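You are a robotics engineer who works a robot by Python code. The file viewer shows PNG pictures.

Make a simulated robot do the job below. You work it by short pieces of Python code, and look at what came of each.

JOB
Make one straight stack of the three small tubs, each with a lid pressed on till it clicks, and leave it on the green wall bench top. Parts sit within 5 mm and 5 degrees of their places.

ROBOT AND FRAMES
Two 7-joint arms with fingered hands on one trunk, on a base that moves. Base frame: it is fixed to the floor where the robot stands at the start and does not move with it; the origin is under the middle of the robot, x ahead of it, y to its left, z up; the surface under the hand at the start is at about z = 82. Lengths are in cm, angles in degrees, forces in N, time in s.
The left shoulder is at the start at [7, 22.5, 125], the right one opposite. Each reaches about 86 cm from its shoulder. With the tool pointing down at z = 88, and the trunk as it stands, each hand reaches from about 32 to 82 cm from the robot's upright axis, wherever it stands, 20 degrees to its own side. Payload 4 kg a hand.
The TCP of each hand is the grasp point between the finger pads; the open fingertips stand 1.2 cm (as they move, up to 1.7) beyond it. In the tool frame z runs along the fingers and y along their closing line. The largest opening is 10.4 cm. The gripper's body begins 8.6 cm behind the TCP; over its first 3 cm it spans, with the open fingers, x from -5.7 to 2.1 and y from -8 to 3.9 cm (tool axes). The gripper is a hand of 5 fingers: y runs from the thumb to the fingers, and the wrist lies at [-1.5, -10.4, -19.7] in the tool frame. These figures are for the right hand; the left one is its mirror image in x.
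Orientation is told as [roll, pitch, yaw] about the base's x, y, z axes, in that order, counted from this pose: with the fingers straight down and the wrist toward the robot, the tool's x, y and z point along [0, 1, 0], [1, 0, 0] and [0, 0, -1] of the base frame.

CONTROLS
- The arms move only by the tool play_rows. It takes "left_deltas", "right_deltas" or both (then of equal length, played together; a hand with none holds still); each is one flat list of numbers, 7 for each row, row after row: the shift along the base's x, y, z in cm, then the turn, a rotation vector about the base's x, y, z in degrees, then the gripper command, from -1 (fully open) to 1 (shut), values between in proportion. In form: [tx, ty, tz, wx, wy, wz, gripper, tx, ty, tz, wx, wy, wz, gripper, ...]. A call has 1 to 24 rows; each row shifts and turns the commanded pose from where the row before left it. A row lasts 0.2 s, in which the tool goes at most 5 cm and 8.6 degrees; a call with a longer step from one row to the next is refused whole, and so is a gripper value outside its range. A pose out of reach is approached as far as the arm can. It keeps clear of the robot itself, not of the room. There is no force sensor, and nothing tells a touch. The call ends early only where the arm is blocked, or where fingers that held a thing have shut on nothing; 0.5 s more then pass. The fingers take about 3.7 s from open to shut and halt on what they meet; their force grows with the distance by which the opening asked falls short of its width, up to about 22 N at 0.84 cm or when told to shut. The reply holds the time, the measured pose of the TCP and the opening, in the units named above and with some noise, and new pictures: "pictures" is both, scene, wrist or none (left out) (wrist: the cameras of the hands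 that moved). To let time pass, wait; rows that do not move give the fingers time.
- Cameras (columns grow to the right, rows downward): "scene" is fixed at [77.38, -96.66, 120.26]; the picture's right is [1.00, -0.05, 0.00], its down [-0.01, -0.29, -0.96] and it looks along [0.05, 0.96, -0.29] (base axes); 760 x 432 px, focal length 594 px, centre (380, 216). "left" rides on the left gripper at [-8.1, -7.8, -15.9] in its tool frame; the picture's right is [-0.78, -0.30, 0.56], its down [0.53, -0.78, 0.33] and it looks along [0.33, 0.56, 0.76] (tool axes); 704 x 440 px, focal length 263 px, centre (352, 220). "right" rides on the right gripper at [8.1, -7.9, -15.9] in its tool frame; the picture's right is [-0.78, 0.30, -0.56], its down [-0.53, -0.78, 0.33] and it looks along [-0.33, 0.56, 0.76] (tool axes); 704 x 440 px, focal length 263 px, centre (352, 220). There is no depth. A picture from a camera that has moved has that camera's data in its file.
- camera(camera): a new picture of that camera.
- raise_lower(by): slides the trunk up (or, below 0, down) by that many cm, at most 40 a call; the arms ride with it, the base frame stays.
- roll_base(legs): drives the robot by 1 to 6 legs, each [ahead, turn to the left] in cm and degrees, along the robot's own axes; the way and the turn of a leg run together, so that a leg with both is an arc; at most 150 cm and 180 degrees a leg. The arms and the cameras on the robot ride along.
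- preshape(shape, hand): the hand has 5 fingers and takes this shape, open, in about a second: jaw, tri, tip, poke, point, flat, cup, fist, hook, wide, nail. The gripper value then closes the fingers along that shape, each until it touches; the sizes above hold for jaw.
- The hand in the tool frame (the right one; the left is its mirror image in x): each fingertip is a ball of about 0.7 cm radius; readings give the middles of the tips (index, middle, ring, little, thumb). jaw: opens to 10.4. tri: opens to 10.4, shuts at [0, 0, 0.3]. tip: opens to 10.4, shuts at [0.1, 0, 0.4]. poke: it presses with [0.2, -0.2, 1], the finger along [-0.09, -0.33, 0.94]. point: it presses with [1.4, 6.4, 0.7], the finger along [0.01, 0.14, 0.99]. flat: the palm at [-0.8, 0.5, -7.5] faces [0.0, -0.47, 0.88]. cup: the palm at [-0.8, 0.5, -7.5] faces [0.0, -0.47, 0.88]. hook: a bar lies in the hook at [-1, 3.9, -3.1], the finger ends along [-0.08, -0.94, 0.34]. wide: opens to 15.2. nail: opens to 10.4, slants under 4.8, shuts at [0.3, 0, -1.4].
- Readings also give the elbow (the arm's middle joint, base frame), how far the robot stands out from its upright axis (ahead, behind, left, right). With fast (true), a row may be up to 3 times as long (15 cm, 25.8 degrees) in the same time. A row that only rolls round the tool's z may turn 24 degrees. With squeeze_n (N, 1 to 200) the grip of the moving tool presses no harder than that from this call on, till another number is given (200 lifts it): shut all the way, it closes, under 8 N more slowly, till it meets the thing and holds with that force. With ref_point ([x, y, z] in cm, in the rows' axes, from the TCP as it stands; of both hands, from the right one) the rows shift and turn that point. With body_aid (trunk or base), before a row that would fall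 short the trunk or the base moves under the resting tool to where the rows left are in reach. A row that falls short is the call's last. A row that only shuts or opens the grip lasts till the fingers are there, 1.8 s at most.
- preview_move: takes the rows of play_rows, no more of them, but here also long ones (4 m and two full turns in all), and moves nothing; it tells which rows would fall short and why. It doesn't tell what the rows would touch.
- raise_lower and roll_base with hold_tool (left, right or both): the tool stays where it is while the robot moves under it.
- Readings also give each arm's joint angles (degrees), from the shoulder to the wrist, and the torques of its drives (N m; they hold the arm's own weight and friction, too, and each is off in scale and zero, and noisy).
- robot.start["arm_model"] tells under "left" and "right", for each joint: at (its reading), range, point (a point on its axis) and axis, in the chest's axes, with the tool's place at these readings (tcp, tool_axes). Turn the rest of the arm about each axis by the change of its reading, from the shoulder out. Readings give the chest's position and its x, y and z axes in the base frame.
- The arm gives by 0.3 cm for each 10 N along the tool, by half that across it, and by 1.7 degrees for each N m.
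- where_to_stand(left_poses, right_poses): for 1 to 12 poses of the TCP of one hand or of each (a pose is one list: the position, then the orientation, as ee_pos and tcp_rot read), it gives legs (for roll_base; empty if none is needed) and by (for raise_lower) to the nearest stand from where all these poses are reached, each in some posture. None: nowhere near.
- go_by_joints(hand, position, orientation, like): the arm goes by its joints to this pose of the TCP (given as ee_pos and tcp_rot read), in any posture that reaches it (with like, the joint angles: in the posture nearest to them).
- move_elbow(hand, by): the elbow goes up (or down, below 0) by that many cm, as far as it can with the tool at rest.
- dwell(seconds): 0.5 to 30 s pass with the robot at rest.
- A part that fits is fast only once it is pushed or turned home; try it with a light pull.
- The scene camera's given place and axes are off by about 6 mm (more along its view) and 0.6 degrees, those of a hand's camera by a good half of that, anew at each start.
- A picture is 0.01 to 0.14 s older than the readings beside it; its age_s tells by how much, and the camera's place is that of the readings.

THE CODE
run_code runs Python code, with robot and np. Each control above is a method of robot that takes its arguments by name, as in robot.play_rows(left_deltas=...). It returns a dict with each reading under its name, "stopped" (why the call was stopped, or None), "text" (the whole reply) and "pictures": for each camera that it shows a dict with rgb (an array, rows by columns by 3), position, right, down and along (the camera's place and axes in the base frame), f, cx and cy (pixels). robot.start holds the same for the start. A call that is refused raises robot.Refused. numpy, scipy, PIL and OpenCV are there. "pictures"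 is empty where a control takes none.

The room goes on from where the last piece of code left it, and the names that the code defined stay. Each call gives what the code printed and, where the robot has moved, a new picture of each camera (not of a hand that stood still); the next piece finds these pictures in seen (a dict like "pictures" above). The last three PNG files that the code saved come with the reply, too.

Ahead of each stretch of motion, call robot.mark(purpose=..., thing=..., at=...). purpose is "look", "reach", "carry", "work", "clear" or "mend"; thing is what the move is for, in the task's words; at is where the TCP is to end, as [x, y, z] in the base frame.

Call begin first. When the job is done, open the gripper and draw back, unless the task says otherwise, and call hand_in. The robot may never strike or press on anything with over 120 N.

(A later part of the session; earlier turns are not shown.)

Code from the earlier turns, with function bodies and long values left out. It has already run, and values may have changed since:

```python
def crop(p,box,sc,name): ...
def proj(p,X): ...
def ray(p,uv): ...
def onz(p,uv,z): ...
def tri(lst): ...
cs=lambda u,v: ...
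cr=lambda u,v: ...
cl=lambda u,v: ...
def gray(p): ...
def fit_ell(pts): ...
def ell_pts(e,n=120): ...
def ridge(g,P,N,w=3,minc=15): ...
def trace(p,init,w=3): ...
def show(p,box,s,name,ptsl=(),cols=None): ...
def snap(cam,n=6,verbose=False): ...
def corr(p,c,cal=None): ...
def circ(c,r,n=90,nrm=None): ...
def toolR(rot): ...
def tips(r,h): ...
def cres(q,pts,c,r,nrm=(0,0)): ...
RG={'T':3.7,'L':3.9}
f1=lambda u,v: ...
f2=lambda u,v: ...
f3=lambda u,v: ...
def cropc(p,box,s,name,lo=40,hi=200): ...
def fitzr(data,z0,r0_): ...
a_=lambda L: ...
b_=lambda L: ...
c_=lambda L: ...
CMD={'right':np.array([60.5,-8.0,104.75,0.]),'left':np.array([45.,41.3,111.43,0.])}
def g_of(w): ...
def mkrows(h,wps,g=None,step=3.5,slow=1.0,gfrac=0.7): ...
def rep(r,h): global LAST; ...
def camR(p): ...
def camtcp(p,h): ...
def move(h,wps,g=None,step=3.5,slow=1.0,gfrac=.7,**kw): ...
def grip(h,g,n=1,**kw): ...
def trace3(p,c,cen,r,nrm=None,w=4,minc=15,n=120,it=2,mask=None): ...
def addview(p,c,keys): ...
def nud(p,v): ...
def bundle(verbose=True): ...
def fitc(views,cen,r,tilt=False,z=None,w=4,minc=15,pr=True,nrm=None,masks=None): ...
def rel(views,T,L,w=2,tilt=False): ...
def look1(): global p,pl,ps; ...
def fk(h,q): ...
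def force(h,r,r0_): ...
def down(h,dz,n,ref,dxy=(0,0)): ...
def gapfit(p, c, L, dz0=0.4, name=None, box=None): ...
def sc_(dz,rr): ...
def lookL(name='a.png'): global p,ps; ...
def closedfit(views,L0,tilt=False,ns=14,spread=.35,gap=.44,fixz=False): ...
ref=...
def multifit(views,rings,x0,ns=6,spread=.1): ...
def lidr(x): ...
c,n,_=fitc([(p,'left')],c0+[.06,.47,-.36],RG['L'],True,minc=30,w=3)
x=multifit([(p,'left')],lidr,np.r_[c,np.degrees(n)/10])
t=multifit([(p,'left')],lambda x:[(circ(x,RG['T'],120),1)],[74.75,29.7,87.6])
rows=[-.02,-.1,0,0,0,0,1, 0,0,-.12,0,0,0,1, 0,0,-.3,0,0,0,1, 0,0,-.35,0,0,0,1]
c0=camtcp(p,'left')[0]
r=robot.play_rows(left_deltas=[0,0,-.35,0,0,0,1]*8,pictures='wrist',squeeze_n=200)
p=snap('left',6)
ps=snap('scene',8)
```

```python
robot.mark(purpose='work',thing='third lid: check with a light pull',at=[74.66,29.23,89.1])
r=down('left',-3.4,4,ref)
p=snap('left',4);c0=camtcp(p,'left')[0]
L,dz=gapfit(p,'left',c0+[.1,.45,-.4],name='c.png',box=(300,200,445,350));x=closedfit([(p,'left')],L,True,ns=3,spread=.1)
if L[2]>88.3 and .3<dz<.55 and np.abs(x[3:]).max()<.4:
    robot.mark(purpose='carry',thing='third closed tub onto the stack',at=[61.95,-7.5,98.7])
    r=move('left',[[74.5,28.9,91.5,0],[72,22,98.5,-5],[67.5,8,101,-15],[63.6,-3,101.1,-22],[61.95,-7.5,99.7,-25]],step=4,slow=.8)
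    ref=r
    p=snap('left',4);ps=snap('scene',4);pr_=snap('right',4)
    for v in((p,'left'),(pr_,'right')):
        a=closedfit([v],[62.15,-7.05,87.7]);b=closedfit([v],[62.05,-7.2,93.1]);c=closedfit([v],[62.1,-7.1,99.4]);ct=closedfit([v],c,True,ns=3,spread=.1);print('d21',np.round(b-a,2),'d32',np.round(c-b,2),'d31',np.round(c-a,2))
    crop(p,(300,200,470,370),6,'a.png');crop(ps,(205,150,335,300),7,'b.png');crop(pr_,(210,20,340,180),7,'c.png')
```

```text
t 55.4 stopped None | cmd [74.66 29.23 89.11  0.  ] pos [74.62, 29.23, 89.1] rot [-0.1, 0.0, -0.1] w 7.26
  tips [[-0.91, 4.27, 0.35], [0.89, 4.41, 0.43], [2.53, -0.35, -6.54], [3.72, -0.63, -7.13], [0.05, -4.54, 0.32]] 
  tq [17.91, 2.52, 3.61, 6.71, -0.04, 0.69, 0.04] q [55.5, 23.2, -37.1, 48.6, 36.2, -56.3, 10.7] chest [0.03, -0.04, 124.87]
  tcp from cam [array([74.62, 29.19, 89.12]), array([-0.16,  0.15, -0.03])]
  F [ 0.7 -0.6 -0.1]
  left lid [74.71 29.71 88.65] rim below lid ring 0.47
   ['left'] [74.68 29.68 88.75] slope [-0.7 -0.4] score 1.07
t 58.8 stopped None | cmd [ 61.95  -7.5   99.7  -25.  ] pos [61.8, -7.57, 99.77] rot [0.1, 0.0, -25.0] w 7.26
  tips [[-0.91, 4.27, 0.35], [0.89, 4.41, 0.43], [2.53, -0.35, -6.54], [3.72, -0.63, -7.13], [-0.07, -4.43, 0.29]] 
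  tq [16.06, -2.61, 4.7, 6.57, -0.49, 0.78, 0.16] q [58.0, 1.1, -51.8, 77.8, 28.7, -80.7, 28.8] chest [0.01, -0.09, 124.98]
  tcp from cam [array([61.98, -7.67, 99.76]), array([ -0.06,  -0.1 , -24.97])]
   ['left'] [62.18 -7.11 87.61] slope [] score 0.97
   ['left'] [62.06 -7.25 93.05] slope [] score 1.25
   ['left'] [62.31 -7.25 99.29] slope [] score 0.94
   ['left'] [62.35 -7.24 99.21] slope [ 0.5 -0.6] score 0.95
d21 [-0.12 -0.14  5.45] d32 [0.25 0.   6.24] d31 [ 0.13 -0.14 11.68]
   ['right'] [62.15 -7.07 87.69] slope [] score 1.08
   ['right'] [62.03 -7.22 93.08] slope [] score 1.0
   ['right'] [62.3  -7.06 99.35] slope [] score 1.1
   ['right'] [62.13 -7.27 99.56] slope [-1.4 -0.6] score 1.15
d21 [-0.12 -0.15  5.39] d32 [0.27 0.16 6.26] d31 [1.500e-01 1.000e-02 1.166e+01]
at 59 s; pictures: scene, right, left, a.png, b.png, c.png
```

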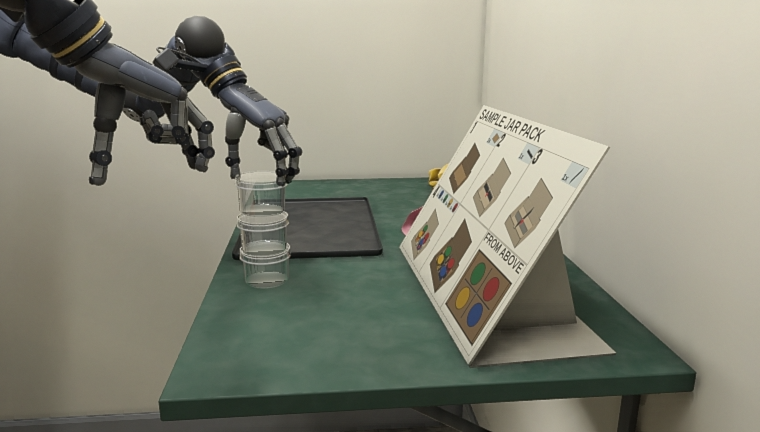

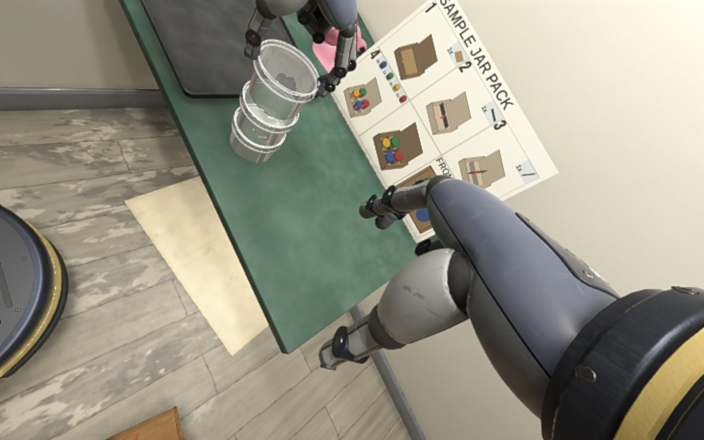

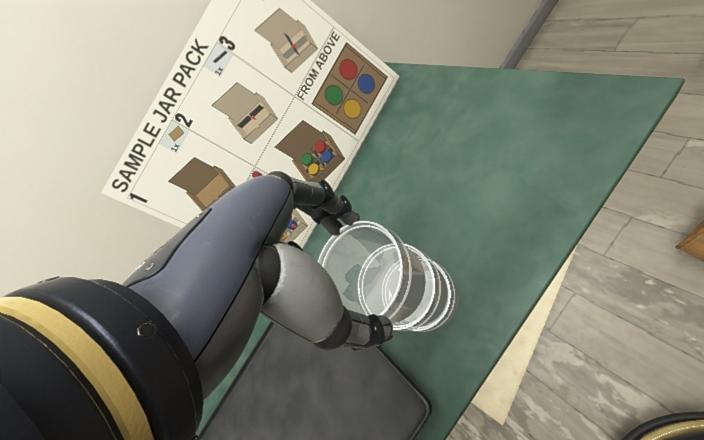

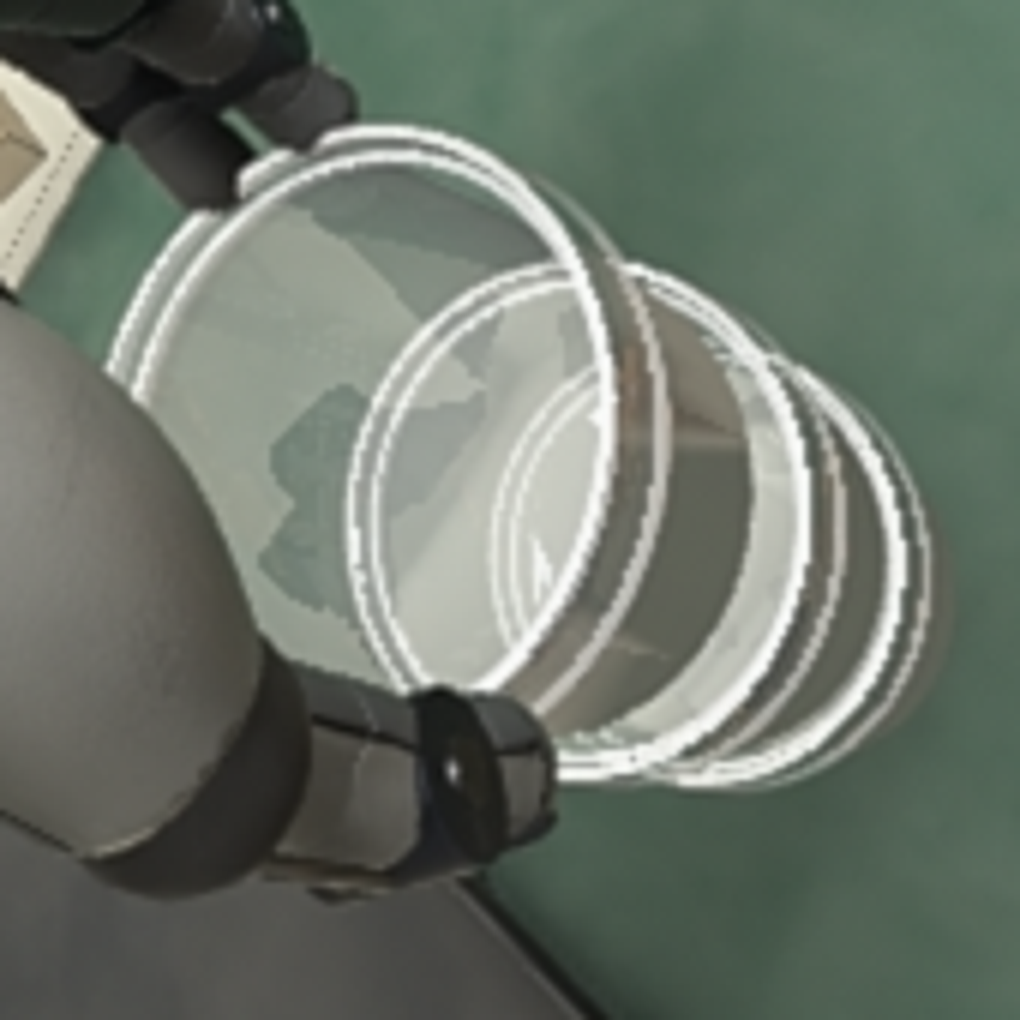

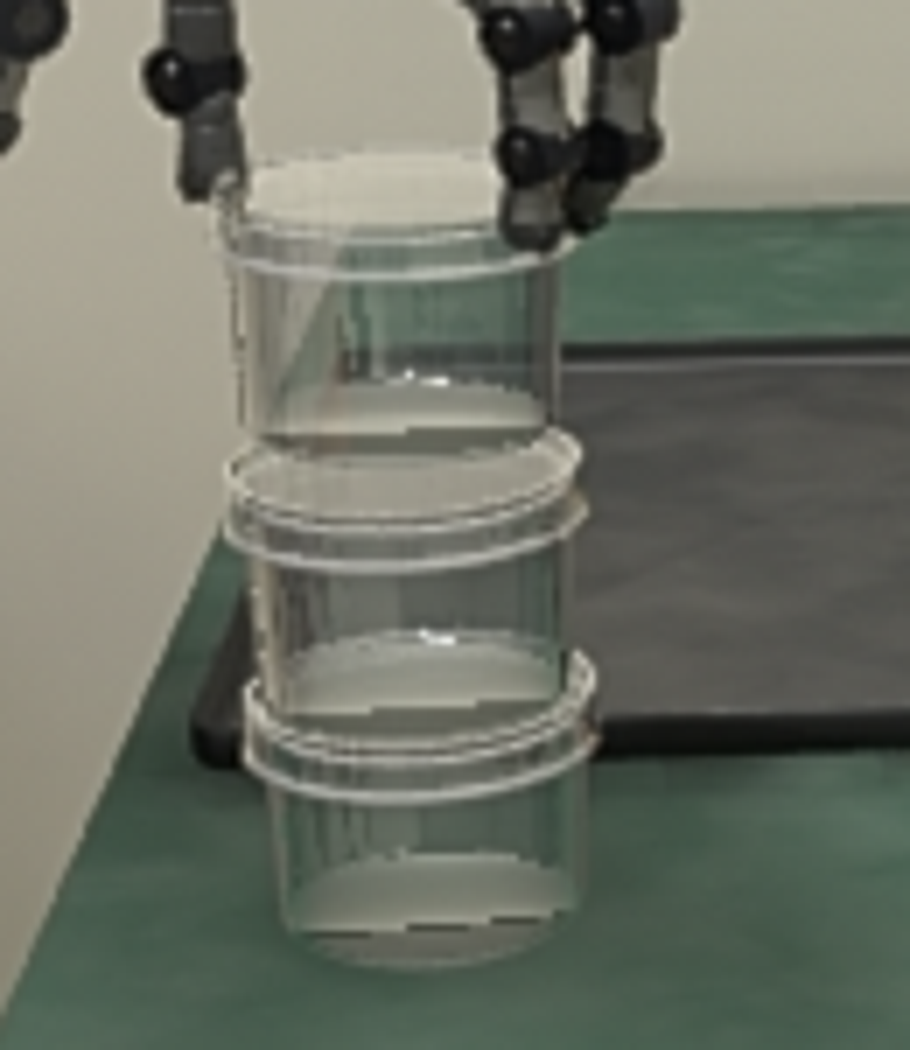

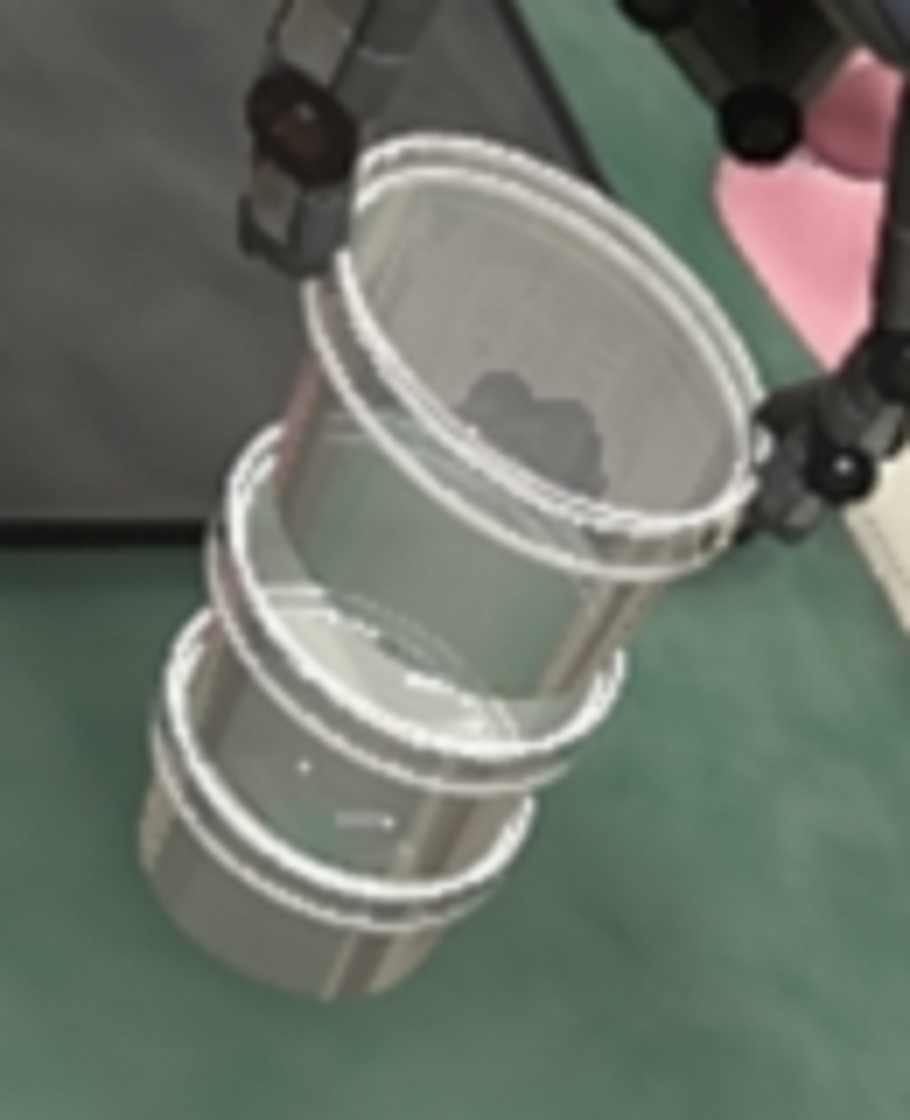

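```python
r=move('left',[[61.95,-7.42,99.3,-25],[61.95,-7.42,98.65,-25]],step=.4,slow=.35);print(force('left',r,ref))
p=snap('left',4);ps=snap('scene',4);pr_=snap('right',4)
for v in((p,'left'),(pr_,'right')):
    a=closedfit([v],[62.15,-7.05,87.7]);b=closedfit([v],[62.05,-7.2,93.1]);c=closedfit([v],[62.15,-7.15,98.5]);ct=closedfit([v],c,True,ns=3,spread=.1);print('d21',np.round(b-a,2),'d32',np.round(c-b,2),'d31',np.round(c-a,2))
crop(ps,(205,150,335,300),7,'b.png');crop(pr_,(210,20,340,180),7,'c.png')
```

```text
t 59.7 stopped None | cmd [ 61.95  -7.42  98.65 -25.  ] pos [61.97, -7.46, 98.66] rot [0.1, -0.1, -25.1] w 7.23
  tips [[-0.91, 4.27, 0.35], [0.88, 4.36, 0.28], [2.53, -0.35, -6.54], [3.72, -0.63, -7.13], [-0.07, -4.43, 0.29]] 
  tq [15.32, -2.6, 4.01, 5.78, -0.46, 0.44, 0.12] q [57.0, 1.4, -52.2, 77.4, 28.2, -79.4, 28.7] chest [-0.0, -0.1, 124.98]
  tcp from cam [array([61.96, -7.46, 98.62]), array([  0.04,  -0.11, -25.07])]
[ 0.47569271 -0.47109576 -2.00281943]
   ['left'] [62.12 -7.   87.5 ] slope [] score 1.04
   ['left'] [62.03 -7.13 92.91] slope [] score 1.28
   ['left'] [62.26 -7.05 98.19] slope [] score 0.96
   ['left'] [62.34 -7.04 98.04] slope [ 0.9 -0.2] score 0.96
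d21 [-0.08 -0.14  5.41] d32 [0.23 0.08 5.29] d31 [ 0.15 -0.05 10.69]
   ['right'] [62.15 -7.06 87.67] slope [] score 1.09
   ['right'] [62.02 -7.24 93.12] slope [] score 1.1
   ['right'] [62.32 -6.94 98.37] slope [] score 1.13
   ['right'] [62.18 -7.12 98.56] slope [-1.1 -0.5] score 1.16
d21 [-0.14 -0.17  5.45] d32 [0.31 0.3  5.25] d31 [ 0.17  0.13 10.7 ]
at 60 s; pictures: scene, left, b.png, c.png
```

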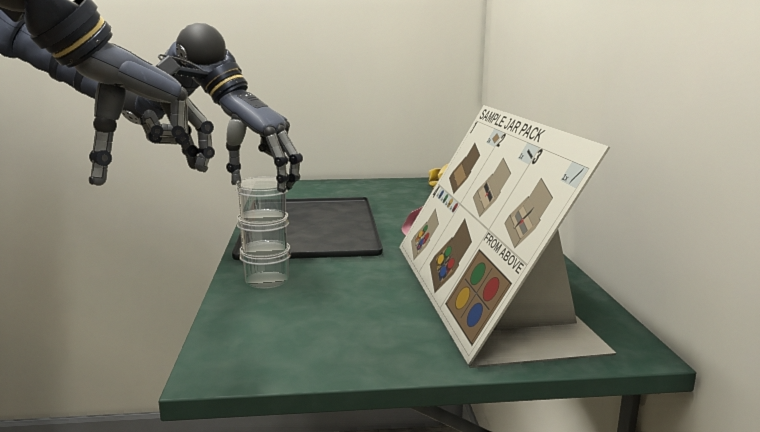

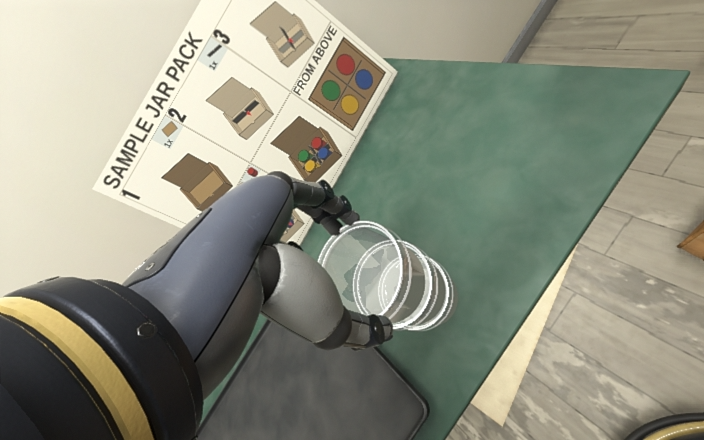

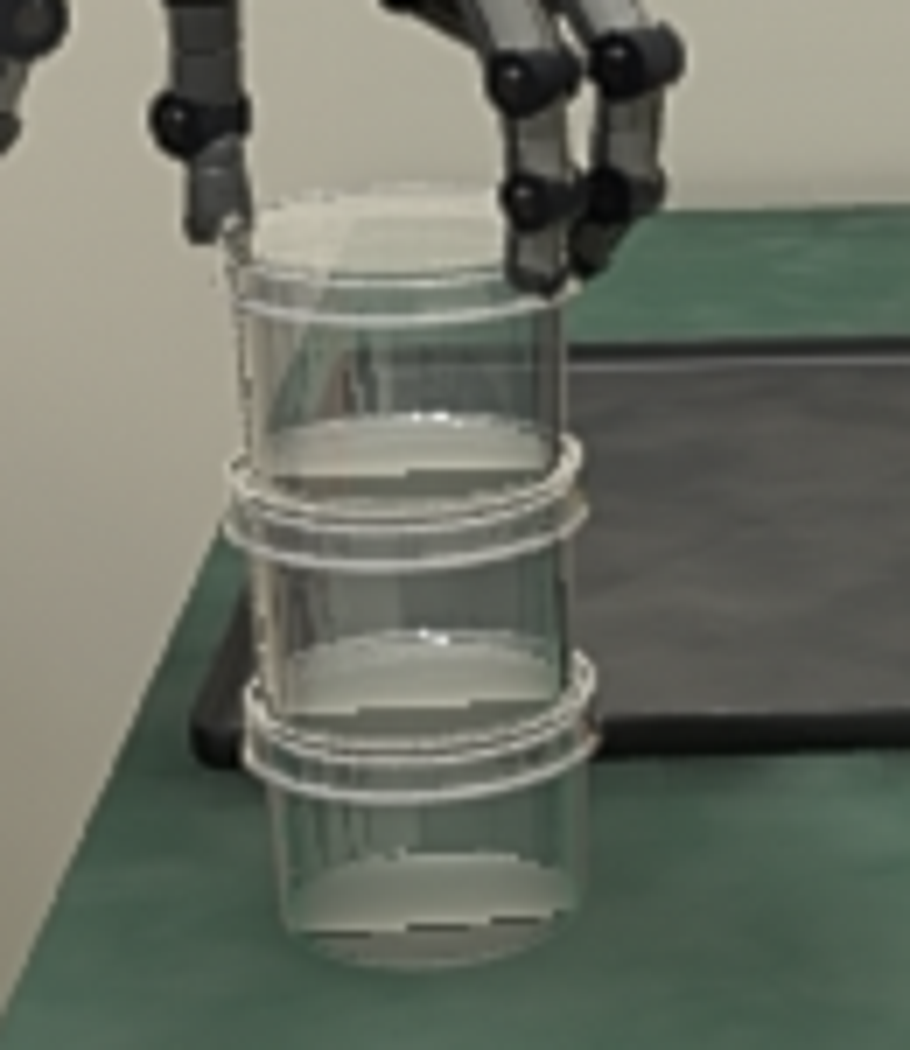

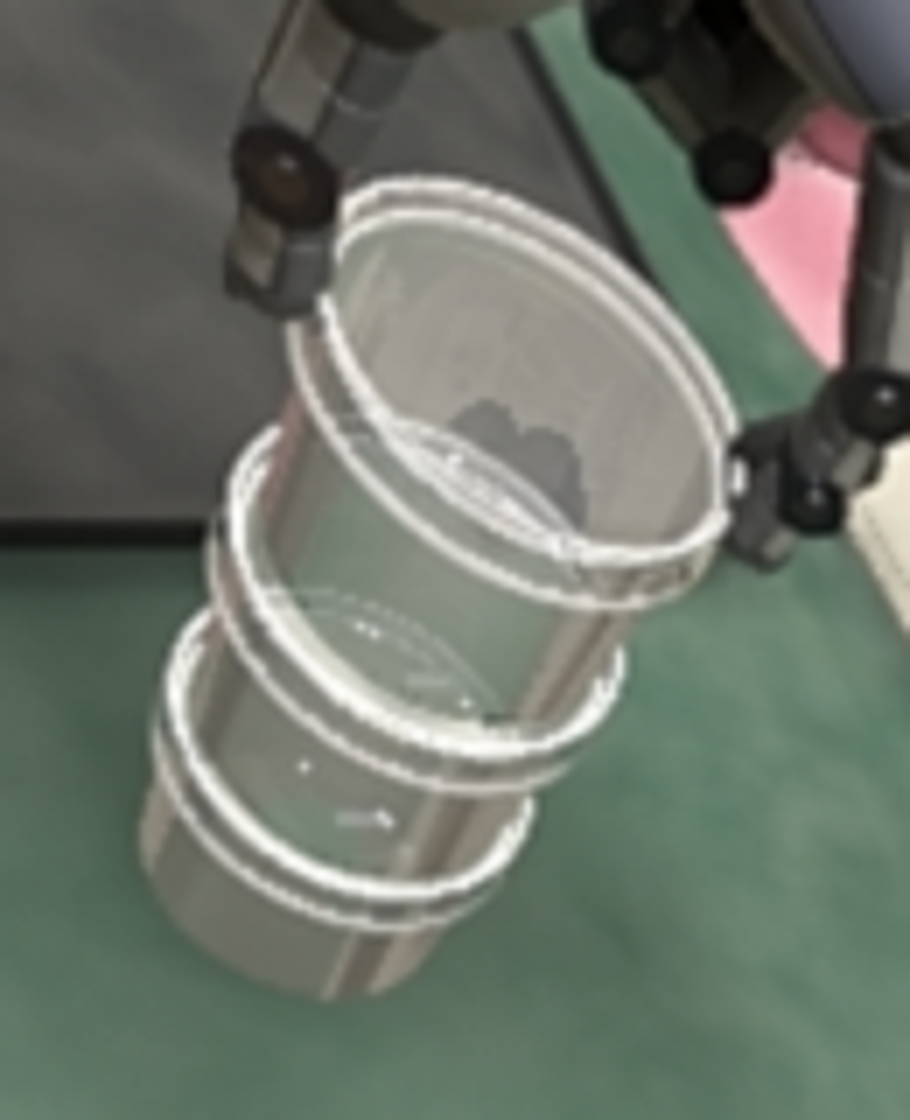

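```python
robot.mark(purpose='clear',thing='finished stack of three tubs',at=[54,16,109])
r=grip('left',g_of(9.8))
if r['left_width']>9.2:
    r=move('left',[[61.95,-7.4,102,-25],[60.5,-3,105.5,-25],[54,16,109,-25]],g=-1,step=4.5,slow=.9)
p=snap('left',6);ps=snap('scene',6);pr_=snap('right',6)
for V in([(p,'left')],[(pr_,'right')]):
    a=closedfit(V,[62.15,-7.05,87.7]);b=closedfit(V,a+[-.1,-.15,5.4],fixz=True,spread=.2);c=closedfit(V,a+[0,0,10.8],fixz=True,spread=.2)
    for x in(a,b,c):closedfit(V,x,True,ns=3,spread=.1)
    print('d21',np.round(b-a,2),'d32',np.round(c-b,2),'d31',np.round(c-a,2))
crop(ps,(205,150,335,300),7,'b.png');crop(pr_,(210,20,340,180),7,'c.png');crop(p,(420,30,560,190),7,'a.png')
```

```text
t 61.3 stopped None | cmd [ 61.95  -7.42  98.65 -25.  ] pos [61.97, -7.39, 98.57] rot [0.0, 0.0, -25.0] w 9.52
  tips [[-0.95, 5.64, 0.43], [0.88, 5.65, 0.37], [2.46, -0.62, -5.72], [3.72, -0.82, -6.3], [-0.01, -5.77, 0.22]] 
  tq [16.71, -3.16, 4.64, 6.56, -0.38, 0.61, 0.09] q [57.0, 1.4, -52.2, 77.4, 28.2, -79.4, 28.7] chest [0.01, -0.09, 124.98]
  tcp from cam [array([61.96, -7.47, 98.33]), array([ -0.08,   0.03, -25.06])]
t 64.0 stopped None | cmd [ 54.  16. 109. -25.] pos [53.99, 15.97, 108.93] rot [-0.1, -0.1, -25.1] w 9.78
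  tips [[-0.84, 5.46, 0.43], [0.91, 5.87, 0.38], [2.52, -0.71, -5.56], [3.74, -0.9, -6.14], [0.05, -6.01, 0.04]] 
  tq [13.34, 2.91, 5.16, 3.88, -0.3, 0.56, 0.15] q [53.7, 37.3, -35.0, 113.8, 53.6, -94.2, 24.5] chest [0.02, -0.07, 124.94]
  tcp from cam [array([ 54.04,  15.89, 108.84]), array([-1.9e-01,  2.0e-02, -2.5e+01])]
   ['left'] [62.   -6.97 87.81] slope [] score 1.0
   ['left'] [61.9  -7.08 93.21] slope [] score 1.13
   ['left'] [62.01 -6.97 98.61] slope [] score 1.45
   ['left'] [62.03 -7.   87.74] slope [ 0.1 -0.3] score 1.0
   ['left'] [62.01 -7.19 93.01] slope [-0.2 -0.7] score 1.14
   ['left'] [62.18 -7.14 98.35] slope [ 0.4 -0.9] score 1.48
d21 [-0.1  -0.11  5.4 ] d32 [0.11 0.11 5.4 ] d31 [ 1.00e-02 -0.00e+00  1.08e+01]
   ['right'] [62.15 -7.08 87.71] slope [] score 1.05
   ['right'] [62.04 -7.21 93.11] slope [] score 1.03
   ['right'] [62.14 -7.14 98.51] slope [] score 1.37
   ['right'] [62.16 -7.06 87.68] slope [0.2 0. ] score 1.05
   ['right'] [62.04 -7.2  93.11] slope [ 0.4 -0.1] score 1.03
   ['right'] [62.13 -7.15 98.53] slope [0.4 0.2] score 1.38
d21 [-0.11 -0.13  5.4 ] d32 [0.11 0.07 5.4 ] d31 [-0.   -0.06 10.8 ]
at 69 s; pictures: scene, left, b.png, c.png, a.png
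```

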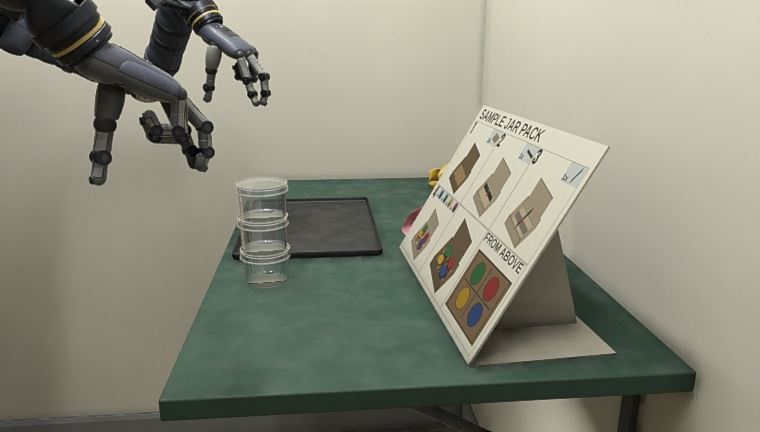

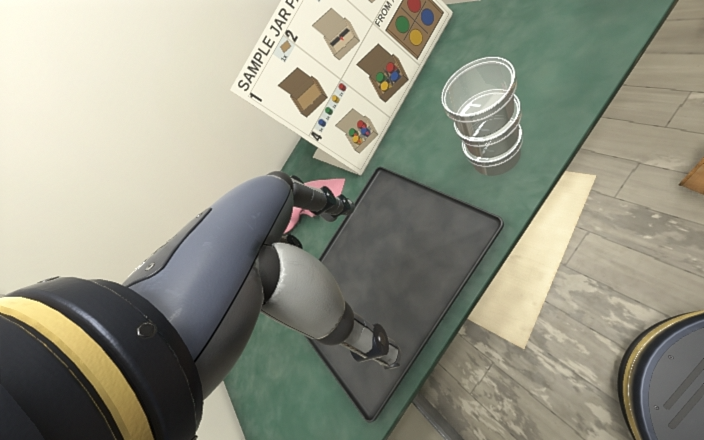

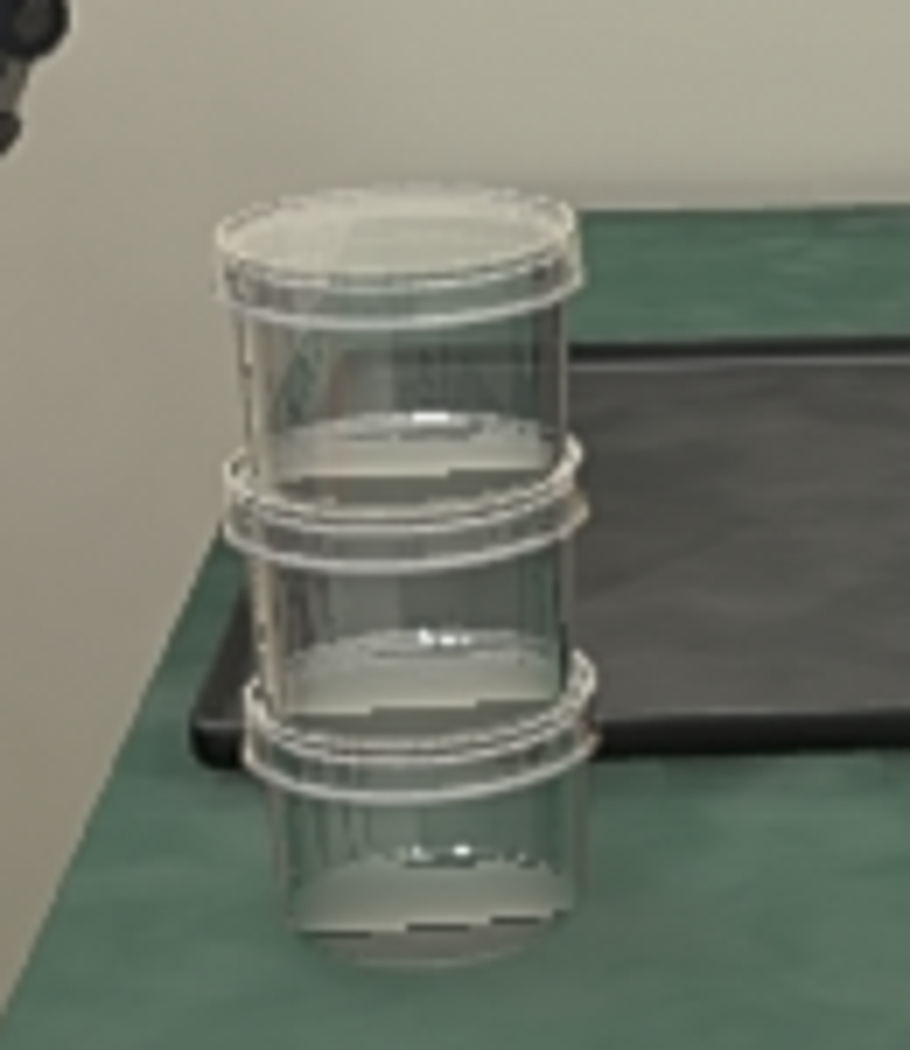

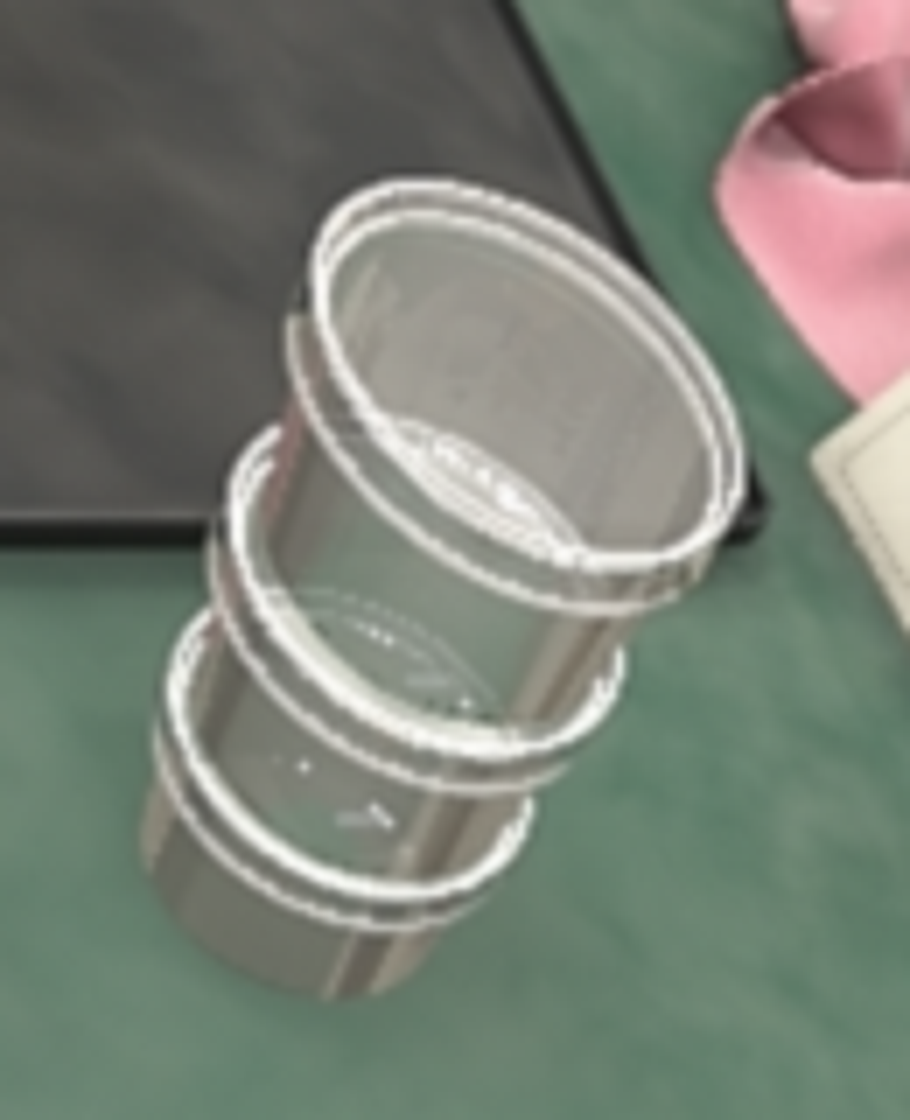

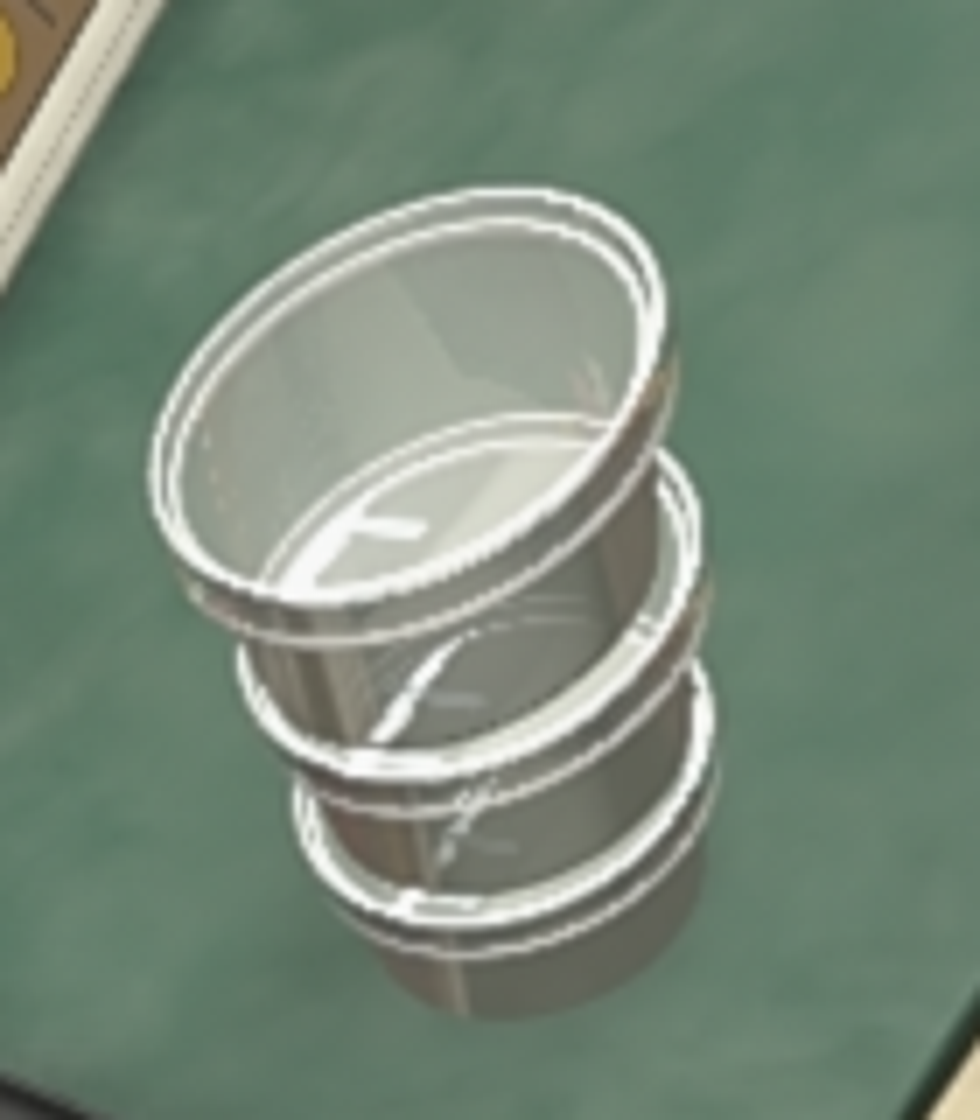

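Request:
hand_in()

```text
Handed in.
```

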